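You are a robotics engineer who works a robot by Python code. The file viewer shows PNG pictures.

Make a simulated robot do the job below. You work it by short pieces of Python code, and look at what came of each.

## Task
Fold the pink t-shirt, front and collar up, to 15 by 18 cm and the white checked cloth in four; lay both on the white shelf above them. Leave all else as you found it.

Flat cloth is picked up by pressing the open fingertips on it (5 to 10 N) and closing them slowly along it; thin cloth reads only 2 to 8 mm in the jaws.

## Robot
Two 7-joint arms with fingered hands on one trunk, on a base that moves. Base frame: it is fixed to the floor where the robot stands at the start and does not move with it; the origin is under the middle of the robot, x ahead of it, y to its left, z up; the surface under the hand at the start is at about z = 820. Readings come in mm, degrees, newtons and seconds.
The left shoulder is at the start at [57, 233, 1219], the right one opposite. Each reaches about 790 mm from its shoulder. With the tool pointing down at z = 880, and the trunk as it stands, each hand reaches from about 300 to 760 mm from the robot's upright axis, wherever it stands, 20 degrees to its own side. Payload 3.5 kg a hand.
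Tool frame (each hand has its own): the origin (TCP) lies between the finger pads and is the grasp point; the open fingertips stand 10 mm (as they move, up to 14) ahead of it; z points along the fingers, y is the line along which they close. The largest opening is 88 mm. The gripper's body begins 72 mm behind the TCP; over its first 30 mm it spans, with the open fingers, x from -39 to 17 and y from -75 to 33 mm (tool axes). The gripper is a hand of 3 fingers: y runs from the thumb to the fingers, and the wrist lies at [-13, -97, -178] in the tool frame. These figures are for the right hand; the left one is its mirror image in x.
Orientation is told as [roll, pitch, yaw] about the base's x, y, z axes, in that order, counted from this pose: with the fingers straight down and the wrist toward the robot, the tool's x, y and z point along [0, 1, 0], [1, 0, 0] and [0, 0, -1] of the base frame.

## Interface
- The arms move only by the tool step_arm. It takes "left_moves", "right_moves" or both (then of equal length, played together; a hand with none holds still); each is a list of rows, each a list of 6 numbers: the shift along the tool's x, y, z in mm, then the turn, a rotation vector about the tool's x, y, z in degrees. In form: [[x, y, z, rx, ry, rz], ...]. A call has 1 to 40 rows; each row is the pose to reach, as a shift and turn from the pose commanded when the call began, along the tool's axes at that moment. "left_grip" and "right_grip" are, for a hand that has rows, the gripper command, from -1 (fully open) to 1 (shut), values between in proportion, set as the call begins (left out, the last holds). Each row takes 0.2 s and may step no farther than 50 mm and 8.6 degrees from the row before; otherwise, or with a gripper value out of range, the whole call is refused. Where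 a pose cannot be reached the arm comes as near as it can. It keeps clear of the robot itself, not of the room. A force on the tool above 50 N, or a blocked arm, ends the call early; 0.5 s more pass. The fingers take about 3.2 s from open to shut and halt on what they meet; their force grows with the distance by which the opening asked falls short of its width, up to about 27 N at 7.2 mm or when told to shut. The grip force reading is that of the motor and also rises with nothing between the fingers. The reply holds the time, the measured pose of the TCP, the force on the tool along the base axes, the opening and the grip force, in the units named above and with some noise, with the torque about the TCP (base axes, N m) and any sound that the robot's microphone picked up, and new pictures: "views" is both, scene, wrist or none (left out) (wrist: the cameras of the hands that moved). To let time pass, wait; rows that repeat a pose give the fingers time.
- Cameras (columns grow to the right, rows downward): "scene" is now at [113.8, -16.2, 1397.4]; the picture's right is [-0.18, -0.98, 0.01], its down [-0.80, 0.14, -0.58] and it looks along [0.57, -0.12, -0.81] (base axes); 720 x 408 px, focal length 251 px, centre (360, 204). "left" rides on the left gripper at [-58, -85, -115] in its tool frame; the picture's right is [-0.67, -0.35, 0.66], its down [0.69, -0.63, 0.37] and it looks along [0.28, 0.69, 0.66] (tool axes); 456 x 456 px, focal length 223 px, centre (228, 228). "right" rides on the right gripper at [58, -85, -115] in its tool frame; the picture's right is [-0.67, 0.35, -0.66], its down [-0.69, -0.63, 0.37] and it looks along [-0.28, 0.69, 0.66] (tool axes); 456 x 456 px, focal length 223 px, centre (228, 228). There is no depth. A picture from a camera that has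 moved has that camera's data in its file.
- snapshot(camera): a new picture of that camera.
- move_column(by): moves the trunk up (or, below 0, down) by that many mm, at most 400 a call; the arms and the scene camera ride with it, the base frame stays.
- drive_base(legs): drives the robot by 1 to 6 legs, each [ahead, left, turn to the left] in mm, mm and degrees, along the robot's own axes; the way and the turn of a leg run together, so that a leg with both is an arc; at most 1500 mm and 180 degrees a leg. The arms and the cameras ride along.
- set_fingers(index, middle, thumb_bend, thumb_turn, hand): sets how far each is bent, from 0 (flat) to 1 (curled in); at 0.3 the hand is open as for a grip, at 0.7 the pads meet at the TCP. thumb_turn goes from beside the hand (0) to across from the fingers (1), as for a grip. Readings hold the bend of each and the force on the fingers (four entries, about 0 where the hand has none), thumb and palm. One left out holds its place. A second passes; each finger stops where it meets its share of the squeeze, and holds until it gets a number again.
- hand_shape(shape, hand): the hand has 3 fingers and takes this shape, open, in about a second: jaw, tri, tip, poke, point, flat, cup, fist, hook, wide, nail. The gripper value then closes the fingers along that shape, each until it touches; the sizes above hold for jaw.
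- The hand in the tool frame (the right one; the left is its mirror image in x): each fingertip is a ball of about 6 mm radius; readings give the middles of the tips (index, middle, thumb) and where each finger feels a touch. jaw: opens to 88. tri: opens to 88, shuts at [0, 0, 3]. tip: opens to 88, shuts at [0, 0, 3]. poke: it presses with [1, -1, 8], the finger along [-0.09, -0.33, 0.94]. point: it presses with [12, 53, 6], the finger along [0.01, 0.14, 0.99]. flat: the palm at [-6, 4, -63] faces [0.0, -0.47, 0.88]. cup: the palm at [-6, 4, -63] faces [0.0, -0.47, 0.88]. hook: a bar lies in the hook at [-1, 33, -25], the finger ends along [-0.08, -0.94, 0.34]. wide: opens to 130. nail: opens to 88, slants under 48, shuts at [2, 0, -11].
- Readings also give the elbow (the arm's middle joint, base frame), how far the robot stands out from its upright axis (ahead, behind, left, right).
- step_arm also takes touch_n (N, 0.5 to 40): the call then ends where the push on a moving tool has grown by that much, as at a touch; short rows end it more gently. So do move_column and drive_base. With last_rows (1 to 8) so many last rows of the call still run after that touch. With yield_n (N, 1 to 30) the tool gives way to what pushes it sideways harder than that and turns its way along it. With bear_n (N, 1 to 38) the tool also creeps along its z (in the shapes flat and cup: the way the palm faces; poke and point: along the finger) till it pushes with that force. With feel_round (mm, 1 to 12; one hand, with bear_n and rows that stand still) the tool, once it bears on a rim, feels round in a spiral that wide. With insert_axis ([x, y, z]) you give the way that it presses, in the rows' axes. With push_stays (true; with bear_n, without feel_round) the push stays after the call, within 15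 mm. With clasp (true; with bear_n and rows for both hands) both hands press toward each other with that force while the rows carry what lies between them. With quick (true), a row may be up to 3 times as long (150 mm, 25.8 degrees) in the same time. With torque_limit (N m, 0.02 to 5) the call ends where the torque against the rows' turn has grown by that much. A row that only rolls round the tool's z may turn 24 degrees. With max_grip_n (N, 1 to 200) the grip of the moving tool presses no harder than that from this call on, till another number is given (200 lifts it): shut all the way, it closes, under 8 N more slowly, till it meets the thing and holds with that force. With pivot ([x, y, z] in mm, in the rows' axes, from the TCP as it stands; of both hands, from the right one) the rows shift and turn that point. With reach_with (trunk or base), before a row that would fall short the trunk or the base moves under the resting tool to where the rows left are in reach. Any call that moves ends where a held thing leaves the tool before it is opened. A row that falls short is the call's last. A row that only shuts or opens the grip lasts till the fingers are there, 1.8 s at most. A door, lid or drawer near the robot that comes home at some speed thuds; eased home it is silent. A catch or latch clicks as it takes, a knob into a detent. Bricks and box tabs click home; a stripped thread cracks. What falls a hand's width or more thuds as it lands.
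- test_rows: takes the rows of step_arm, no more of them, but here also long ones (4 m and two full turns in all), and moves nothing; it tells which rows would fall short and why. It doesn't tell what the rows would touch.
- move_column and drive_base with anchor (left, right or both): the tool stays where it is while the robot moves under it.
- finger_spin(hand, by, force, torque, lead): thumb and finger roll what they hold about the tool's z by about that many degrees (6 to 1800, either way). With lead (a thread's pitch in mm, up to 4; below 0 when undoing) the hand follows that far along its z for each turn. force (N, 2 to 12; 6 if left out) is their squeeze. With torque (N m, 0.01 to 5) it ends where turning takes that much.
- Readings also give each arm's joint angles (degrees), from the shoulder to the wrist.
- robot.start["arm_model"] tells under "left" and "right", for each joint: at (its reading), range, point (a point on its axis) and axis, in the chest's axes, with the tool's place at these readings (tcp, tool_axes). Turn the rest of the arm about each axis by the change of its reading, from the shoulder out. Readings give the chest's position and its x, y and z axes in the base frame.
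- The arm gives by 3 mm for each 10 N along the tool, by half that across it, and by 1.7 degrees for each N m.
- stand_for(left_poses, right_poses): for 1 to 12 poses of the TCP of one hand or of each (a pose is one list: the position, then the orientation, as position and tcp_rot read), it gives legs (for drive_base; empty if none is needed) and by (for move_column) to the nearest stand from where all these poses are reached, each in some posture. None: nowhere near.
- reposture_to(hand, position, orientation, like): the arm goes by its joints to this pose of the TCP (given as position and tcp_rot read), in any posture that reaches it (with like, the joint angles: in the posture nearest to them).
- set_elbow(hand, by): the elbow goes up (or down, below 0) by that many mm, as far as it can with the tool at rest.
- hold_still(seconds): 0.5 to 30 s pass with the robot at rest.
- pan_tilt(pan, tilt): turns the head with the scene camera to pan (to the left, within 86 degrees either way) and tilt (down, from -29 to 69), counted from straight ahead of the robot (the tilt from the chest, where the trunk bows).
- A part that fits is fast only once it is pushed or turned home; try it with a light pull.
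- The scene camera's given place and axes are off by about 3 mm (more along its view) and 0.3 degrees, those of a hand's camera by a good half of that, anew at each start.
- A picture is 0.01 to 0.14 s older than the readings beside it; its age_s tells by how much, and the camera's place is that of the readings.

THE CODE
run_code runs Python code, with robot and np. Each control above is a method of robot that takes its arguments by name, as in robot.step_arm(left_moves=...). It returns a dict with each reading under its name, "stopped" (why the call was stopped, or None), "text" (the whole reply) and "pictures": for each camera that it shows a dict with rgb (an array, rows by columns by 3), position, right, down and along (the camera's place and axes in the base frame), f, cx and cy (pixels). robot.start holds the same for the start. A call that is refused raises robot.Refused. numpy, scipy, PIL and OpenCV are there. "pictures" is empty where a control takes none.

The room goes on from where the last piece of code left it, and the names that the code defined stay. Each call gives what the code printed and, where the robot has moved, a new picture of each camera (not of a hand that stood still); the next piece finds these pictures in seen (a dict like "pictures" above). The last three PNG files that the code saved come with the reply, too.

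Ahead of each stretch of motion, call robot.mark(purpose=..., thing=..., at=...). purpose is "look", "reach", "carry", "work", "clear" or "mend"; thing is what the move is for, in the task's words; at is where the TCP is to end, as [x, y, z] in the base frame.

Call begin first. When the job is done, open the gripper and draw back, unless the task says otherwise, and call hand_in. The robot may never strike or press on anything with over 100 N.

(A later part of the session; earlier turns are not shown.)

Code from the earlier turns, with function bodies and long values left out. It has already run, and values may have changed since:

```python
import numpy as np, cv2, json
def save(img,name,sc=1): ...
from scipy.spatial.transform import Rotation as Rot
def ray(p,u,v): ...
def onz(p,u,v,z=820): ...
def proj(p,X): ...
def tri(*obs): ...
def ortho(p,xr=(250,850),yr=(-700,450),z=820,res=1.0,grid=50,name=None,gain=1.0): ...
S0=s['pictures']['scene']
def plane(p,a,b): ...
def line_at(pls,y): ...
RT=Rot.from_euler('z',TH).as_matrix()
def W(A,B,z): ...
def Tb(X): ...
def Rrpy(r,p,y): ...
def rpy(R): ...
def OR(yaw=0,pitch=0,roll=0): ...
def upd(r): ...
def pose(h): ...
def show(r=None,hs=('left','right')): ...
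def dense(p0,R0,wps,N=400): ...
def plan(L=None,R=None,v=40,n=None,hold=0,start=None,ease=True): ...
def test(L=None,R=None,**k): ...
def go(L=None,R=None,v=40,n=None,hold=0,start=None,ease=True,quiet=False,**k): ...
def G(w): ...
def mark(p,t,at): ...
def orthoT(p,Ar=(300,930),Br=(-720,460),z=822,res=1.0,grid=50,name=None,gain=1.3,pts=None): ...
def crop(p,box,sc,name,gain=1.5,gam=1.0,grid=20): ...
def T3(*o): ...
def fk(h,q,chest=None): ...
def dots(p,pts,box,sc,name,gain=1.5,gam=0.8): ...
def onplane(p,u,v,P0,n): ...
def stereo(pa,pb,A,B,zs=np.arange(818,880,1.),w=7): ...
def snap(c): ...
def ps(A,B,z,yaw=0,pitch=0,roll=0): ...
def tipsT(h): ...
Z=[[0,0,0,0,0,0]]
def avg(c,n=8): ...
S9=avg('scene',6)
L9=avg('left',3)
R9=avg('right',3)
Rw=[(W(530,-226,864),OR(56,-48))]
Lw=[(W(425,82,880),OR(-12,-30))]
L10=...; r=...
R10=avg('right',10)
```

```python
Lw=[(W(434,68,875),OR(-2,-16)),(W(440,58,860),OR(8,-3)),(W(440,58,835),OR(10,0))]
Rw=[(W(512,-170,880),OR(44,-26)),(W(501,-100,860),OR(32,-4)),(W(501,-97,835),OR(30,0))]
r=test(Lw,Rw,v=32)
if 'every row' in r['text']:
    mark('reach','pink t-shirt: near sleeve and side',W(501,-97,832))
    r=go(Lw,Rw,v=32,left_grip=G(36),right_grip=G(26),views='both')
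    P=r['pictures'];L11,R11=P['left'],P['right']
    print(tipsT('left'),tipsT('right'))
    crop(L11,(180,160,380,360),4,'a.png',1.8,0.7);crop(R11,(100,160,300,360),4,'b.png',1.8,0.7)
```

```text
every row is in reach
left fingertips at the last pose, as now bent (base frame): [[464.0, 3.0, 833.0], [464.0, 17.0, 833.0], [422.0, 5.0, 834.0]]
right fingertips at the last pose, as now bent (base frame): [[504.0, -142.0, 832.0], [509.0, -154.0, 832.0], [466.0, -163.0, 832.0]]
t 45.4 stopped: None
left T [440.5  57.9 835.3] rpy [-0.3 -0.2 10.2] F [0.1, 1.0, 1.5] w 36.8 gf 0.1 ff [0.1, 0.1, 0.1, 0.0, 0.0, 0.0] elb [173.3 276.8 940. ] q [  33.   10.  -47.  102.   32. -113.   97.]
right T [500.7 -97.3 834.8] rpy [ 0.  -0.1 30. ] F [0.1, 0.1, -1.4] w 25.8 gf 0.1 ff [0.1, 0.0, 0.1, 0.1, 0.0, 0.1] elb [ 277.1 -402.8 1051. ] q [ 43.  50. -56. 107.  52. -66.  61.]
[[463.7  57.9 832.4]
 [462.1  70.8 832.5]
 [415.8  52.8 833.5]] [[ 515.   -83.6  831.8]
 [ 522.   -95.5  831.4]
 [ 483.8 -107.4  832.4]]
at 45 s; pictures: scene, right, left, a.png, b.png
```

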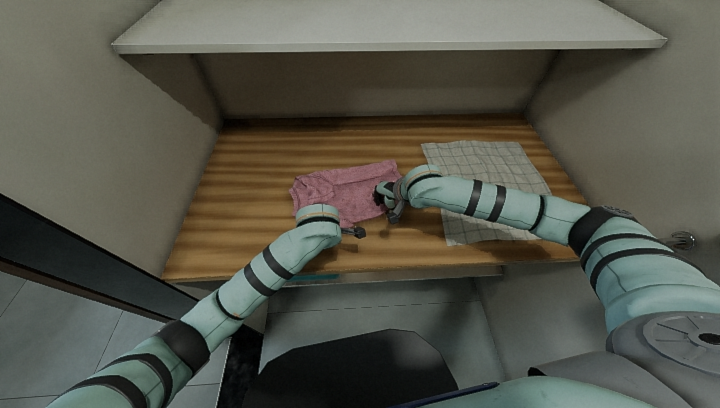

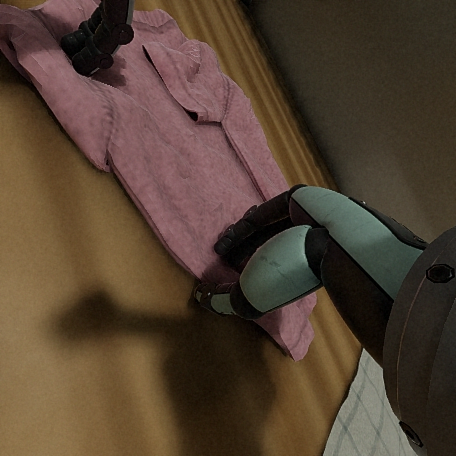

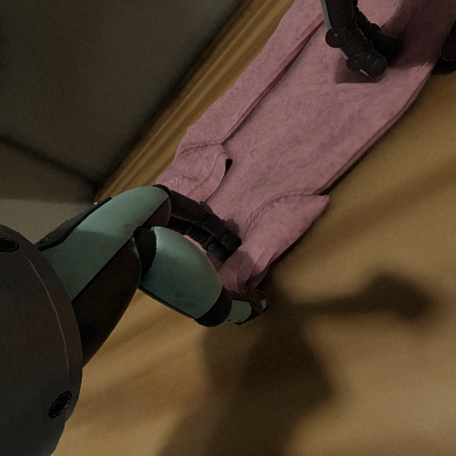

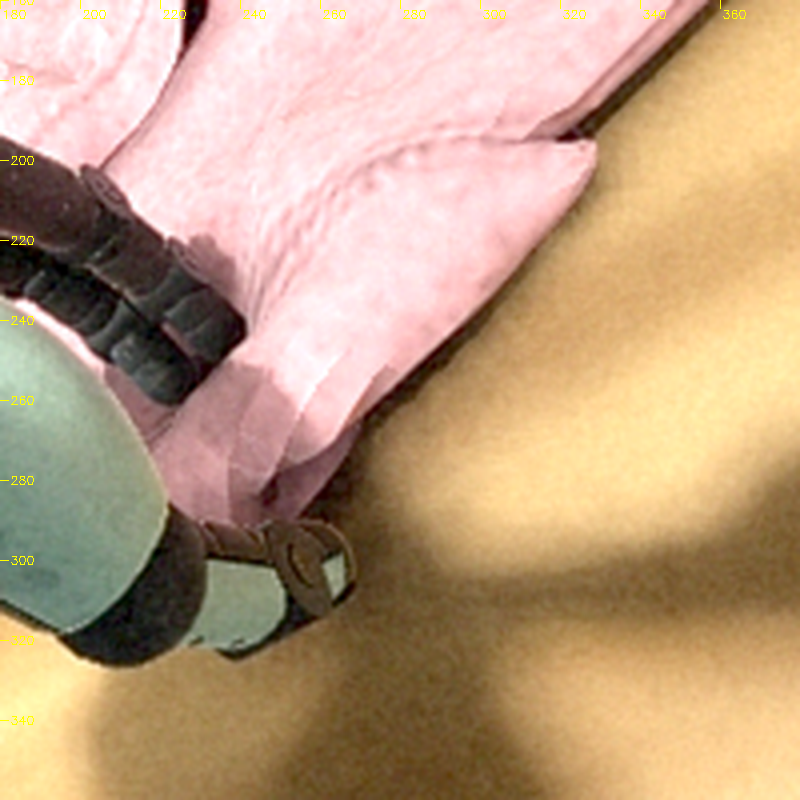

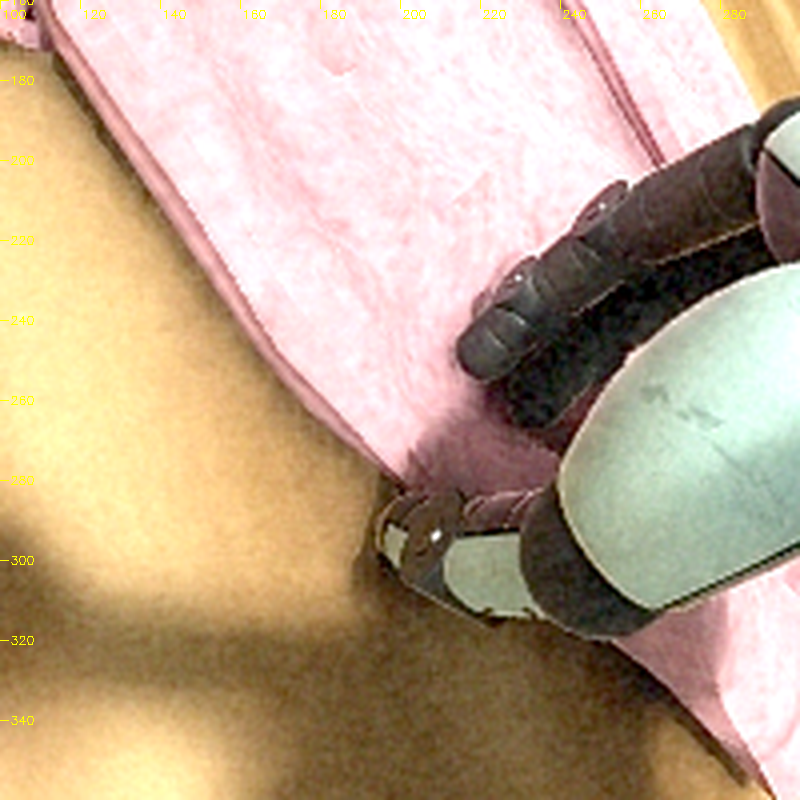

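```python
def pinch(hs,views='both',f=6):
    k={h+'_moves':Z*4 for h in hs}
    r=upd(robot.step_arm(**k,bear_n=f,views='none'));show(r,hs)
    k={h+'_moves':Z*2 for h in hs};k.update({h+'_grip':1 for h in hs})
    r=upd(robot.step_arm(**k,bear_n=f,views=views));show(r,hs);return r
r=pinch(['left','right'])
P=r['pictures'];L11,R11=P['left'],P['right']
crop(L11,(140,100,400,360),3.5,'a.png',1.7,0.8);crop(R11,(80,100,340,380),3.5,'b.png',1.7,0.8)
orthoT(P['scene'],(380,720),(-260,220),z=832,res=0.5,name='c.png',gain=1.5)
```

```text
t 46.7 stopped: None
left T [439.7  58.3 831.7] rpy [-0.3 -0.3 10.2] F [0.3, 0.7, 1.2] w 36.8 gf 0.1 ff [0.1, 0.0, 0.1, 0.1, 0.1, 0.0] elb [172.2 277.6 940. ] q [  33.   10.  -47.  102.   32. -112.   96.]
right T [501.4 -97.1 830.6] rpy [-0.1 -0.5 30.1] F [0.6, -0.7, 6.0] w 26.0 gf 0.1 ff [0.0, 0.0, 0.0, 0.0, 0.0, 0.0] elb [ 276.  -401.9 1048. ] q [ 42.  50. -56. 106.  51. -65.  61.]
t 49.4 stopped: None
left T [439.7  58.1 831.7] rpy [-0.3  0.  10.2] F [-0.3, 2.1, 7.2] w 0.0 gf 26.8 ff [0.0, 0.1, 0.1, 0.0, 0.1, 0.0] elb [172.3 276.6 939. ] q [  33.   10.  -47.  101.   32. -112.   96.]
right T [501.2 -96.  831.4] rpy [ 0.  -0.3 30.1] F [1.1, 0.6, 5.5] w 0.0 gf 27.5 ff [0.1, 0.1, 0.0, 0.0, 0.1, 0.0] elb [ 276.9 -400.8 1048. ] q [ 42.  50. -56. 106.  52. -65.  61.]
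at 49 s; pictures: scene, right, left, a.png, b.png, c.png
```

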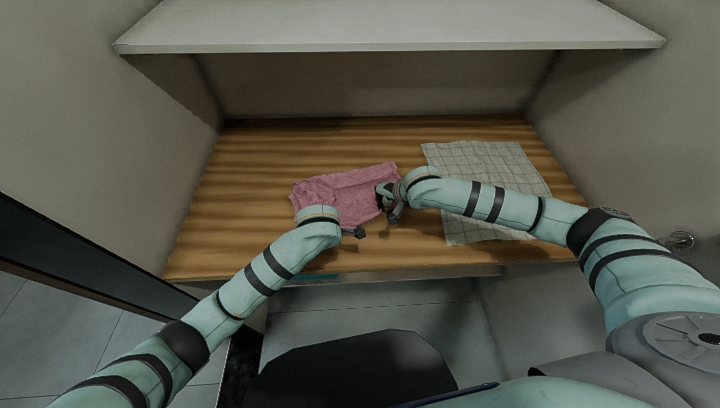

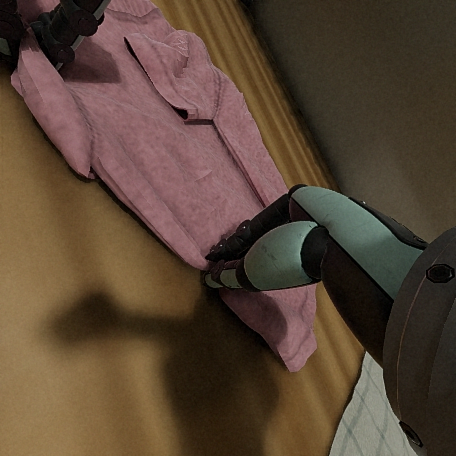

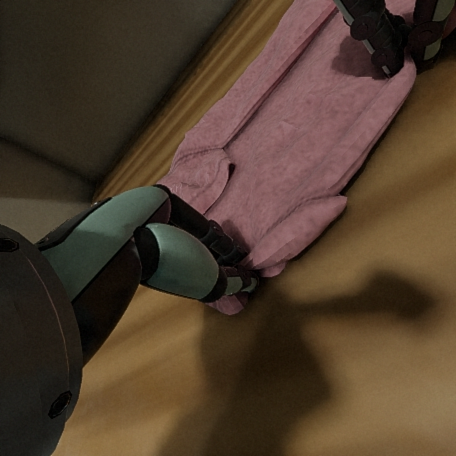

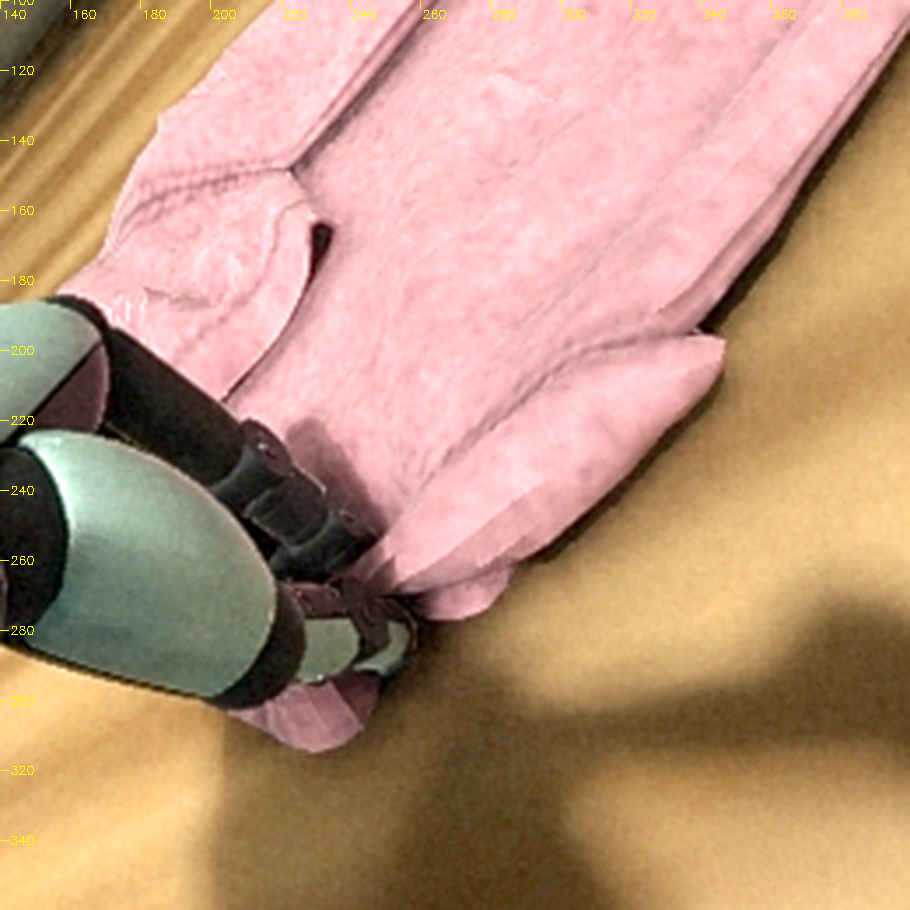

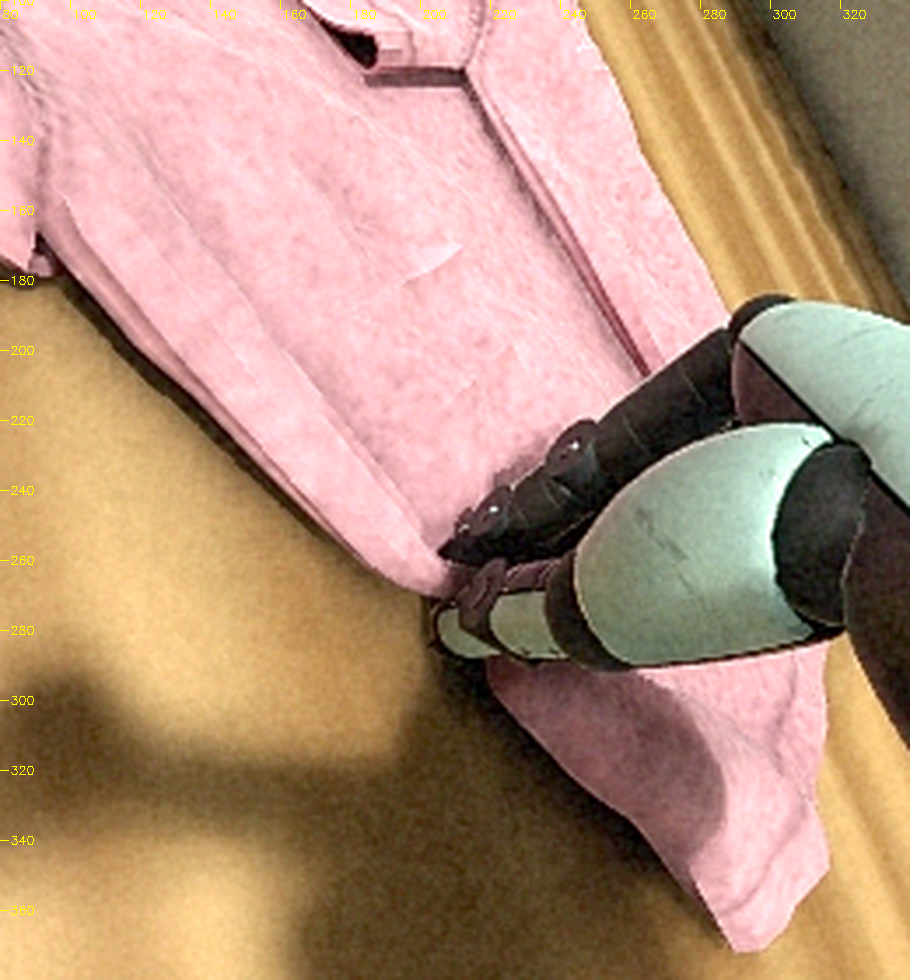

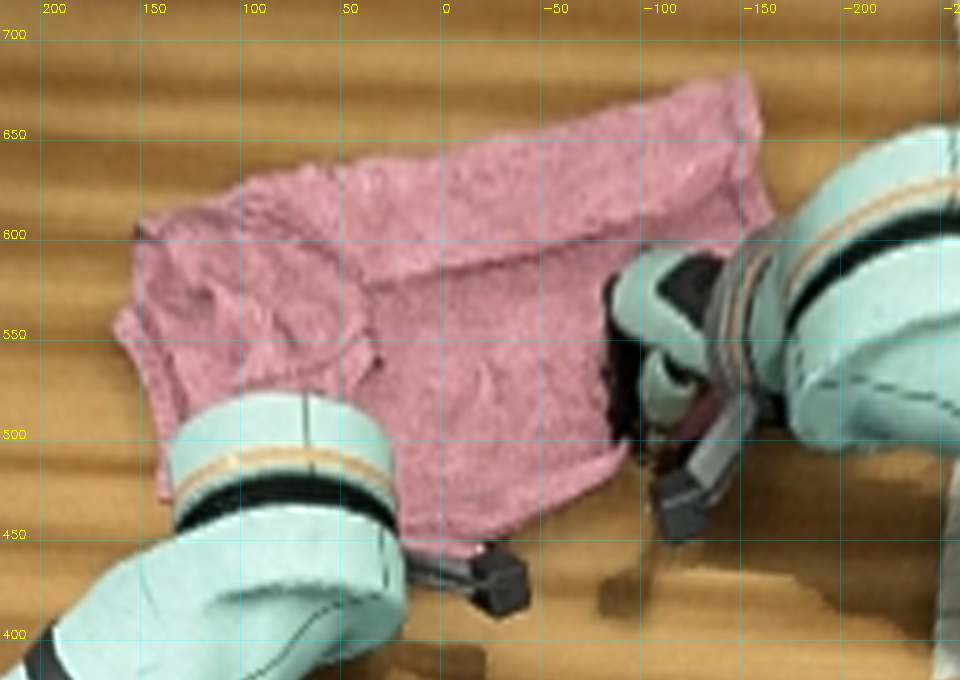

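```python
Lw=[(W(446,59,868),OR(10,4)),(W(478,66,880),OR(10,14)),(W(512,74,858),OR(10,24))]
Rw=[(W(503,-96,850),OR(28,4)),(W(515,-93,857),OR(25,14)),(W(531,-89,846),OR(22,24))]
r=test(Lw,Rw,v=18)
if 'every row' in r['text']:
    mark('work','pink t-shirt: fold the near side in',Lw[-1][0])
    r=go(Lw,Rw,v=18,views='both')
    P=r['pictures'];L12,R12=P['left'],P['right']
    orthoT(L12,(400,700),(-220,200),z=836,res=0.4,name='a.png',gain=1.7)
    orthoT(R12,(400,700),(-220,200),z=836,res=0.4,name='b.png',gain=1.7)
    orthoT(P['scene'],(400,700),(-220,200),z=836,res=0.4,name='c.png',gain=1.5)
```

```text
every row is in reach
left fingertips at the last pose, as now bent (base frame): [[520.0, 8.0, 851.0], [517.0, 22.0, 852.0], [508.0, 14.0, 856.0]]
right fingertips at the last pose, as now bent (base frame): [[517.0, -145.0, 837.0], [522.0, -160.0, 838.0], [510.0, -154.0, 841.0]]
t 52.4 stopped: None
left T [512.6  73.8 856. ] rpy [-0.1 23.7  9.8] F [-2.2, -0.6, 1.9] w 0.0 gf 26.7 ff [0.0, 0.1, 0.0, 0.0, 0.0, 0.1] elb [ 269.5  263.7 1024. ] q [  56.   11.  -40.   71.   68. -114.   89.]
right T [530.7 -90.3 842.3] rpy [-0.3 24.1 21.9] F [1.6, 0.1, -2.1] w 0.0 gf 26.7 ff [0.1, 0.0, 0.0, 0.0, 0.1, 0.0] elb [ 339.2 -330.2 1082. ] q [ 60.  40. -60.  83.  85. -89.  62.]
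at 52 s; pictures: scene, right, left, a.png, b.png, c.png
```

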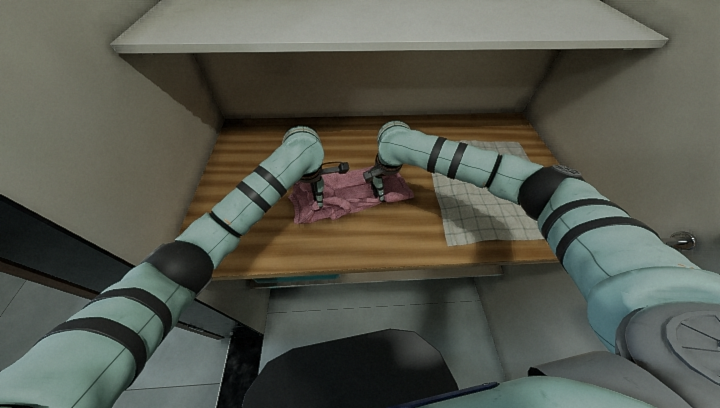

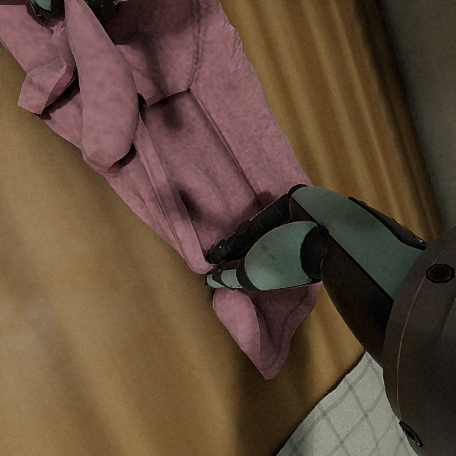

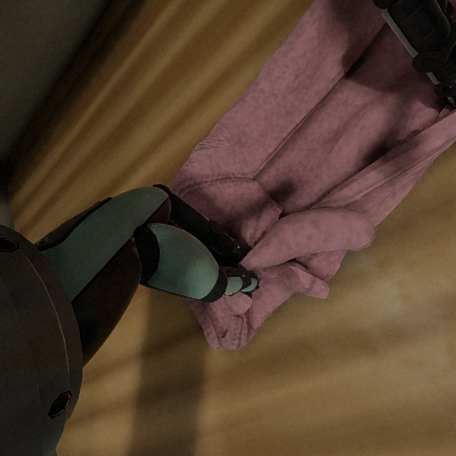

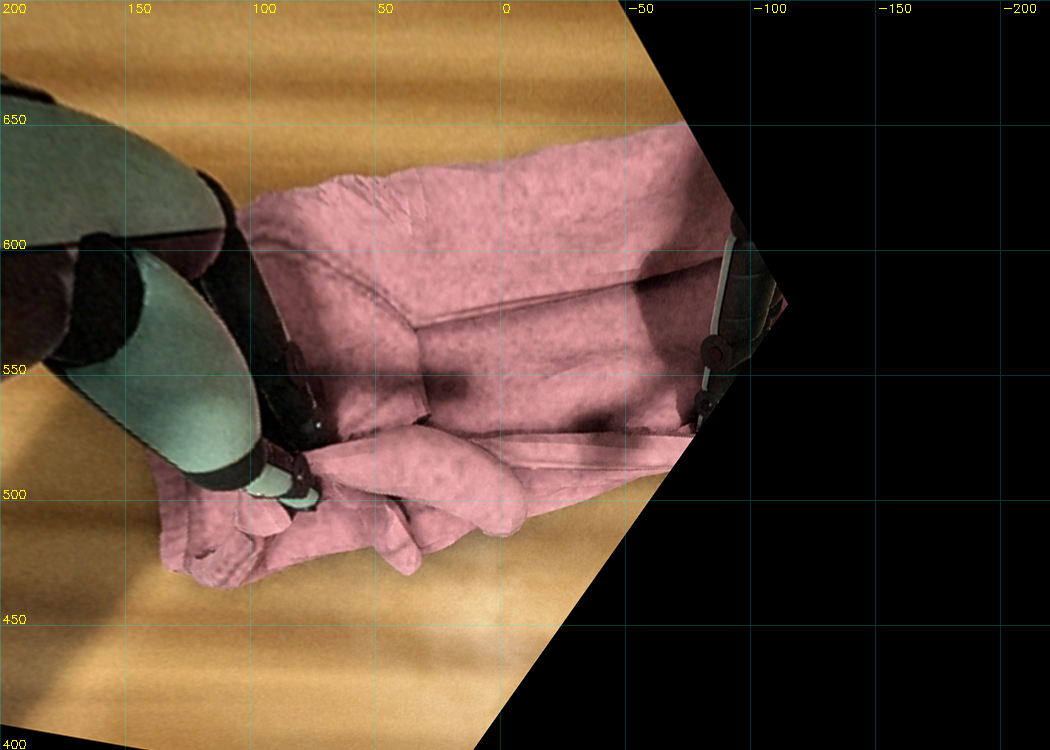

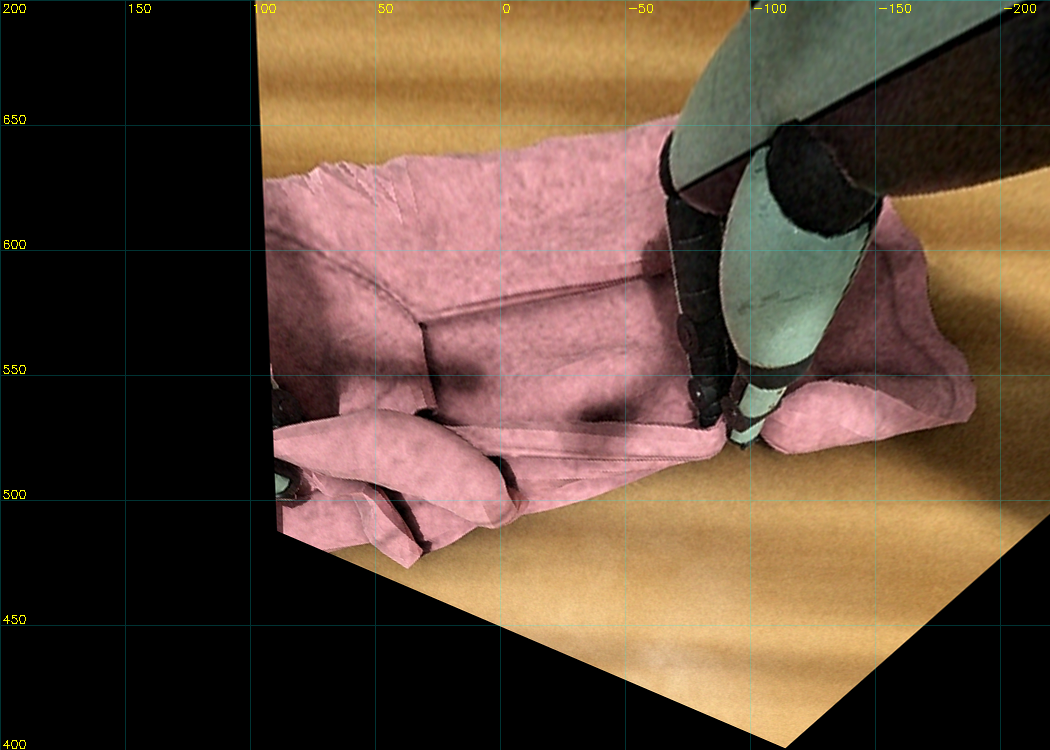

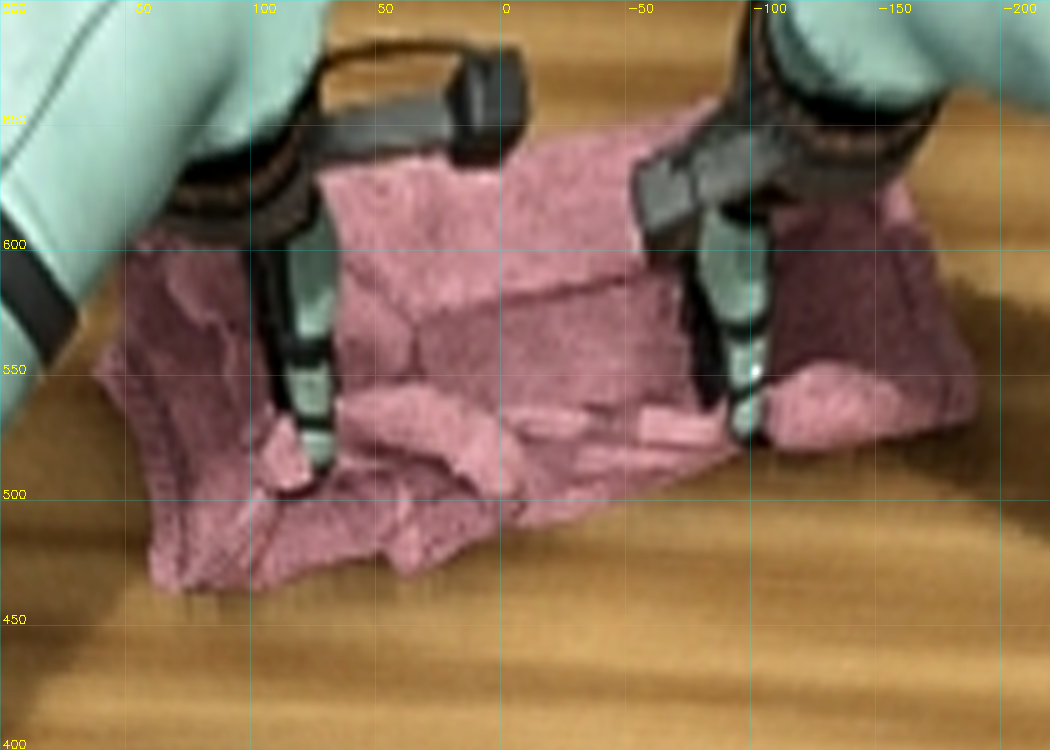

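```python
mark('clear','pink t-shirt',W(590,-200,930))
r=go([(W(521,75,859),OR(10,24))],[(W(539,-87,846),OR(22,24))],n=3,left_grip=G(24),right_grip=G(24),views='none',quiet=True)
Lw=[(W(538,79,874),OR(8,20)),(W(520,150,930),OR(-15,0)),(W(480,215,945),OR(-30,-12))]
Rw=[(W(554,-84,858),OR(24,20)),(W(585,-140,900),OR(45,0)),(W(600,-200,905),OR(68,-18))]
r=test(Lw,Rw,v=35)
```

```text
every row is in reach
left fingertips at the last pose, as now bent (base frame): [[513.0, 143.0, 946.0], [521.0, 155.0, 946.0], [486.0, 169.0, 940.0]]
right fingertips at the last pose, as now bent (base frame): [[578.0, -249.0, 907.0], [590.0, -256.0, 907.0], [565.0, -283.0, 897.0]]
at 54 s; pictures: scene, right, left
```

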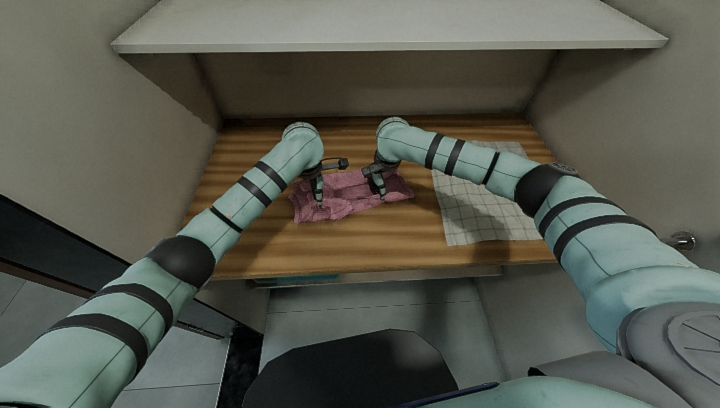

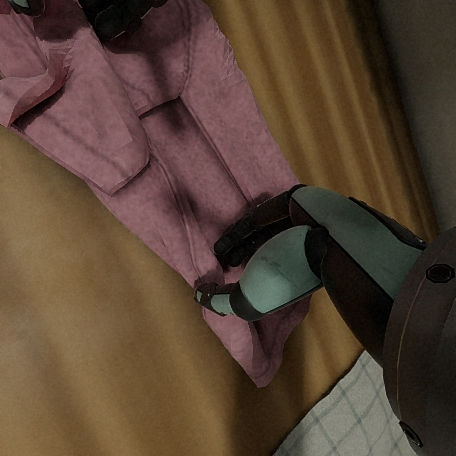

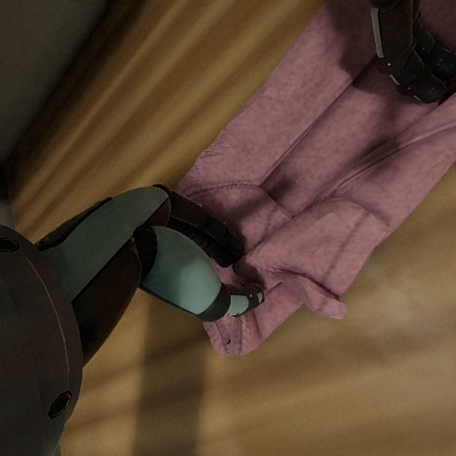

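```python
Lw=[(W(538,79,874),OR(8,20)),(W(520,110,915),OR(-8,6)),(W(470,130,925),OR(-22,-8))]
r=go(Lw,Rw,v=35,views='both')
P=r['pictures'];L13,R13=avg('left',3),avg('right',3);S13=avg('scene',6)
orthoT(L13,(400,700),(-220,200),z=836,res=0.4,name='a.png',gain=1.7)
orthoT(R13,(400,700),(-220,200),z=836,res=0.4,name='b.png',gain=1.7)
orthoT(S13,(400,700),(-220,200),z=836,res=0.4,name='c.png',gain=1.5)
```

```text
t 56.1 stopped: None
left T [469.8 130.  925.8] rpy [ -0.   -7.9 -21.8] F [1.1, 1.3, -0.2] w 25.5 gf 0.0 ff [0.0, 0.1, 0.0, 0.1, 0.0, 0.1] elb [186.7 396.1 997. ] q [ 38.  34. -38. 116.  54. -88.  58.]
right T [ 600.4 -200.1  904.2] rpy [  0.3 -18.4  67.9] F [-0.2, 1.1, -2.0] w 26.2 gf 0.0 ff [0.0, 0.0, 0.1, 0.0, 0.0, 0.0] elb [ 276.1 -411.  1059. ] q [ 41.  51. -28.  70. 125. -68. -45.]
at 56 s; pictures: scene, right, left, a.png, b.png, c.png
```

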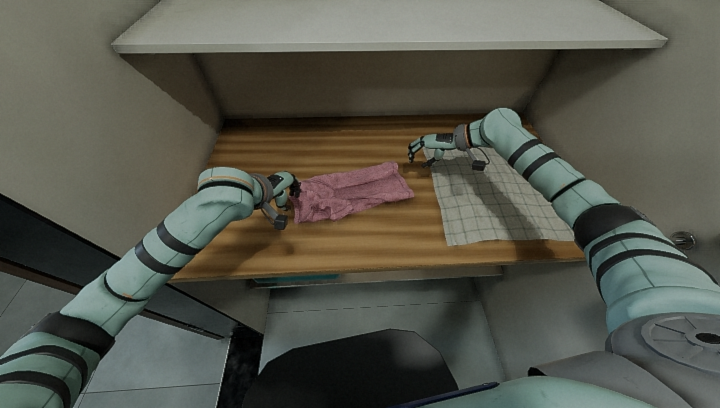

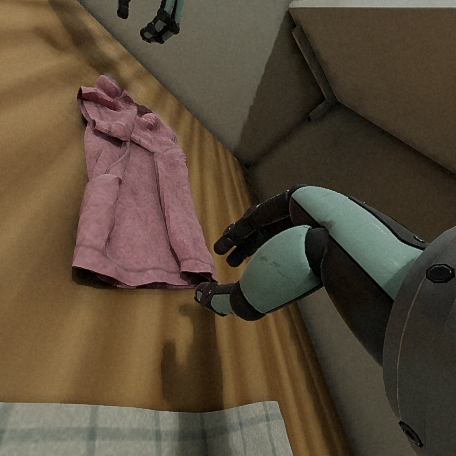

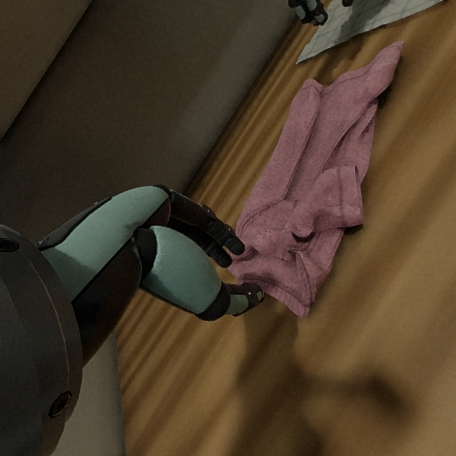

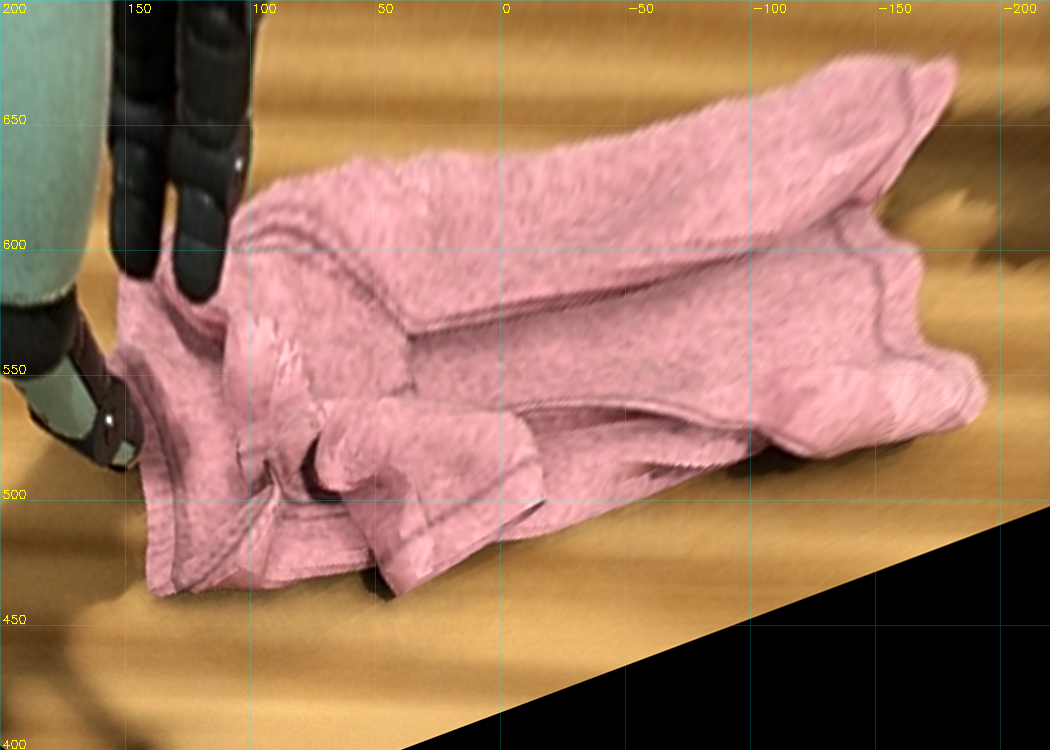

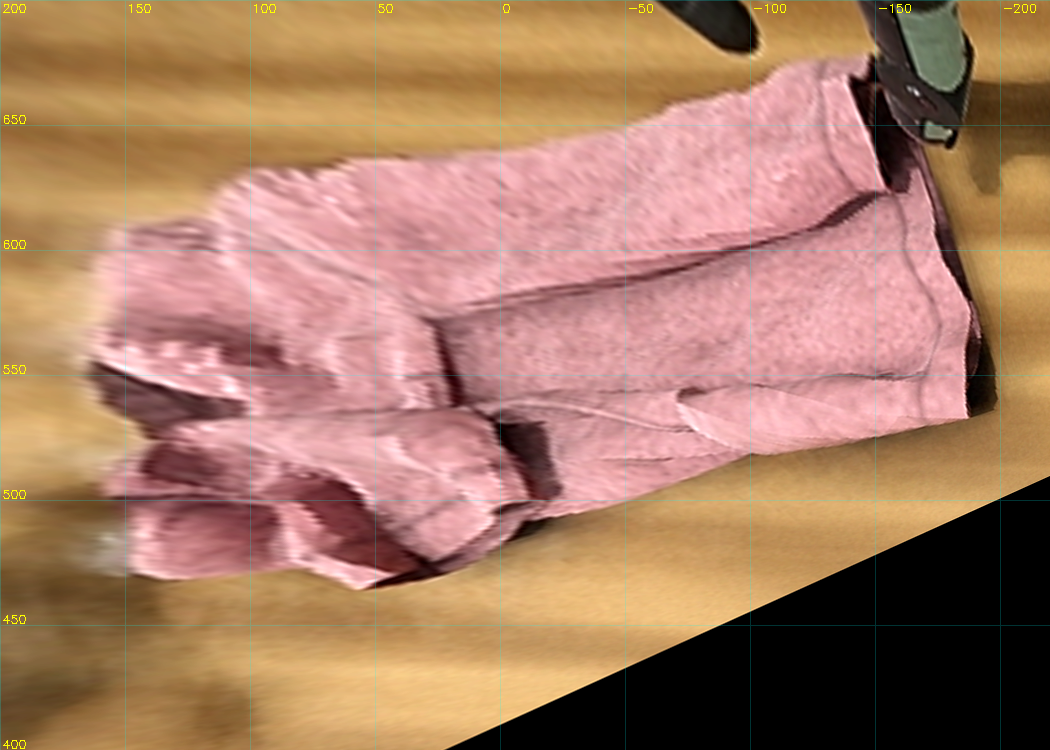

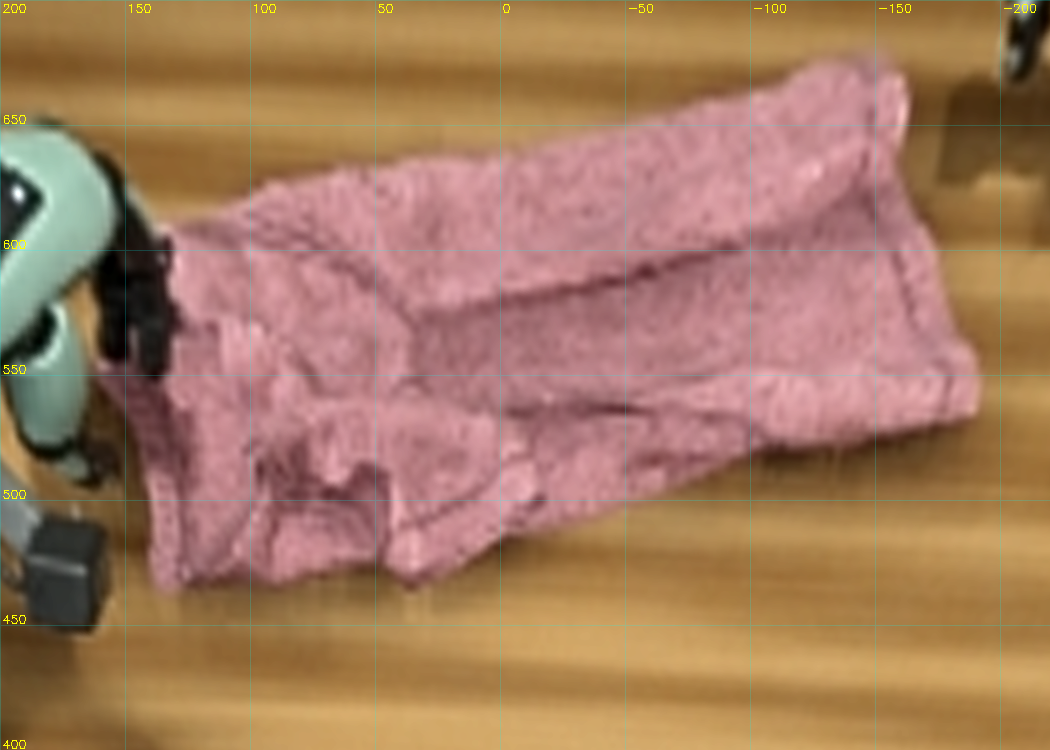

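```python
crop(R13,(60,160,240,310),6,'a.png',1.7,0.8,grid=10)
crop(L13,(215,150,385,330),5.5,'b.png',1.7,0.8,grid=10)
print('near corner',T3((R13,72,267),(S13,414,194)),[np.round(Tb(onz(R13,72,267,z))) for z in(826,832,838)])
print('neck near',T3((L13,306,318),(S13,294.5,222.5)),'sleeve tip',T3((L13,362,225),(R13,78,88)))
def ORl(yaw,pitch=0,lean=0):
    # lean: top of the hand tilts toward the robot (about table B)
    return RT@Rot.from_euler('y',-lean,degrees=True).as_matrix()@Rrpy(0,pitch,yaw)
def ps2(A,B,z,R): return [float(round(x,1)) for x in list(W(A,B,z))+list(rpy(R))]
Lp=[ps2(545,-169,831,ORl(-72,0,22)),ps2(510,-30,950,ORl(-72,-15,22)),ps2(485,95,865,ORl(-72,-30,15))]
Rp=[ps2(651,-146,831,ORl(98,0,5)),ps2(618,-5,950,ORl(90,0,8)),ps2(590,118,865,ORl(85,5,10))]
print(robot.stand_for(left_poses=Lp,right_poses=Rp)['text'])
```

```text
near corner (array([ 534.8, -190.4,  843.6]), [3.7, 3.7]) [array([ 535., -181.,  826.]), array([ 534., -185.,  832.]), array([ 533., -189.,  838.])]
neck near (array([455.6, 135.6, 851.1]), [2.4, 2.4]) sleeve tip (array([462.8,  43.2, 836.7]), [1.5, 1.5])
legs: [[75.0, 0.0, 0.0]]
by: -200.0
at 56 s; pictures: scene, a.png, b.png
```

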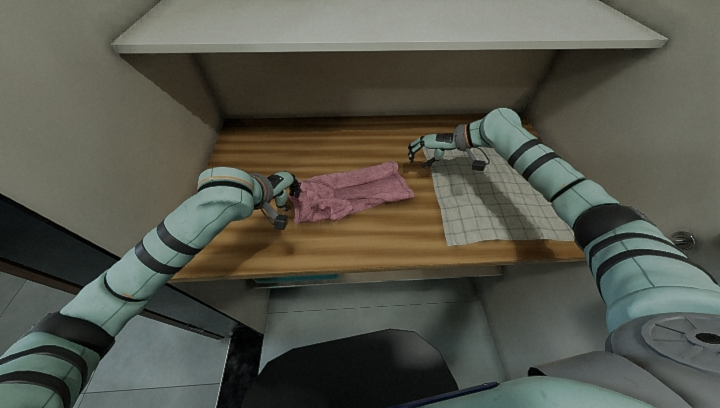

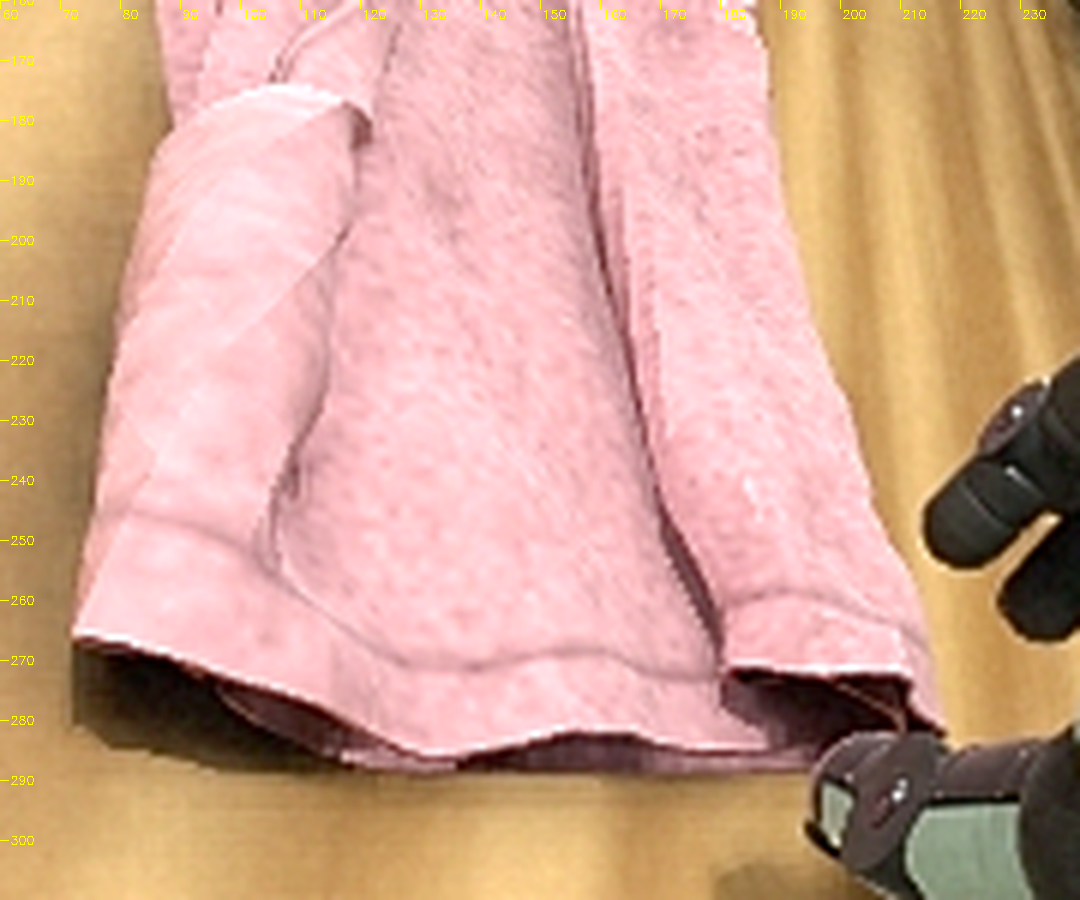

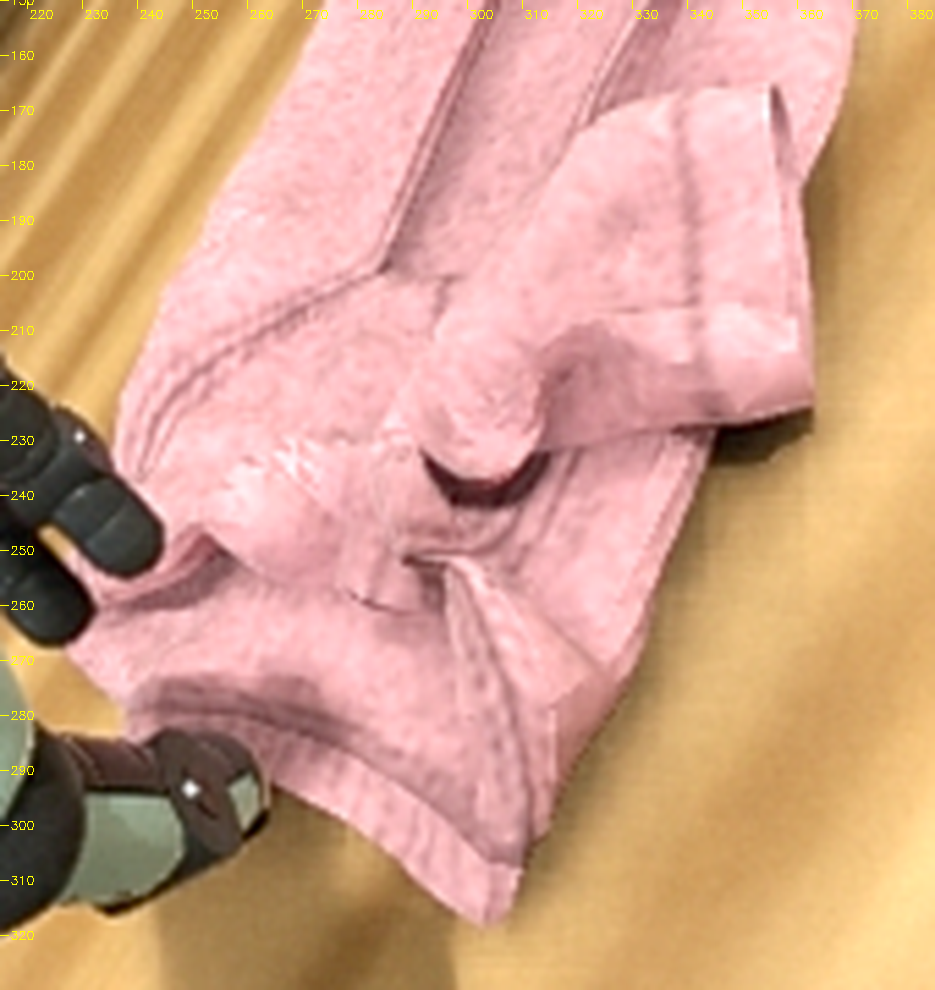

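```python
Lw=[(W(448,62,885),OR(2,-28)),(W(450,28,846),OR(14,-40)),(W(475,35,845),OR(14,-40))]
r=test(Lw,None,v=28)
if 'every row' in r['text']:
    mark('reach','pink t-shirt: near sleeve',Lw[-1][0])
    r=go(Lw,None,v=28,left_grip=G(30),views='both')
    P=r['pictures'];L14=P['left'];R14=snap('right')
    print(tipsT('left'))
    crop(L14,(190,180,370,360),5,'a.png',1.7,0.8,grid=10);crop(R14,(40,40,180,160),7,'b.png',1.7,0.8,grid=10)
```

```text
every row is in reach
left fingertips at the last pose, as now bent (base frame): [[493.0, -23.0, 854.0], [491.0, -9.0, 854.0], [463.0, -22.0, 831.0]]
t 58.8 stopped: None
left T [475.4  34.9 844.5] rpy [ -0.1 -40.2  14.1] F [0.1, 0.8, 1.2] w 30.4 gf 0.0 ff [0.0, 0.0, 0.0, 0.0, 0.0, 0.1] elb [133.7 245.  918. ] q [ 26.   4. -58.  90. -29. -90. 107.]
[[493.9  34.3 855.6]
 [490.9  47.4 856. ]
 [460.1  31.4 828.4]]
at 59 s; pictures: scene, left, a.png, b.png
```

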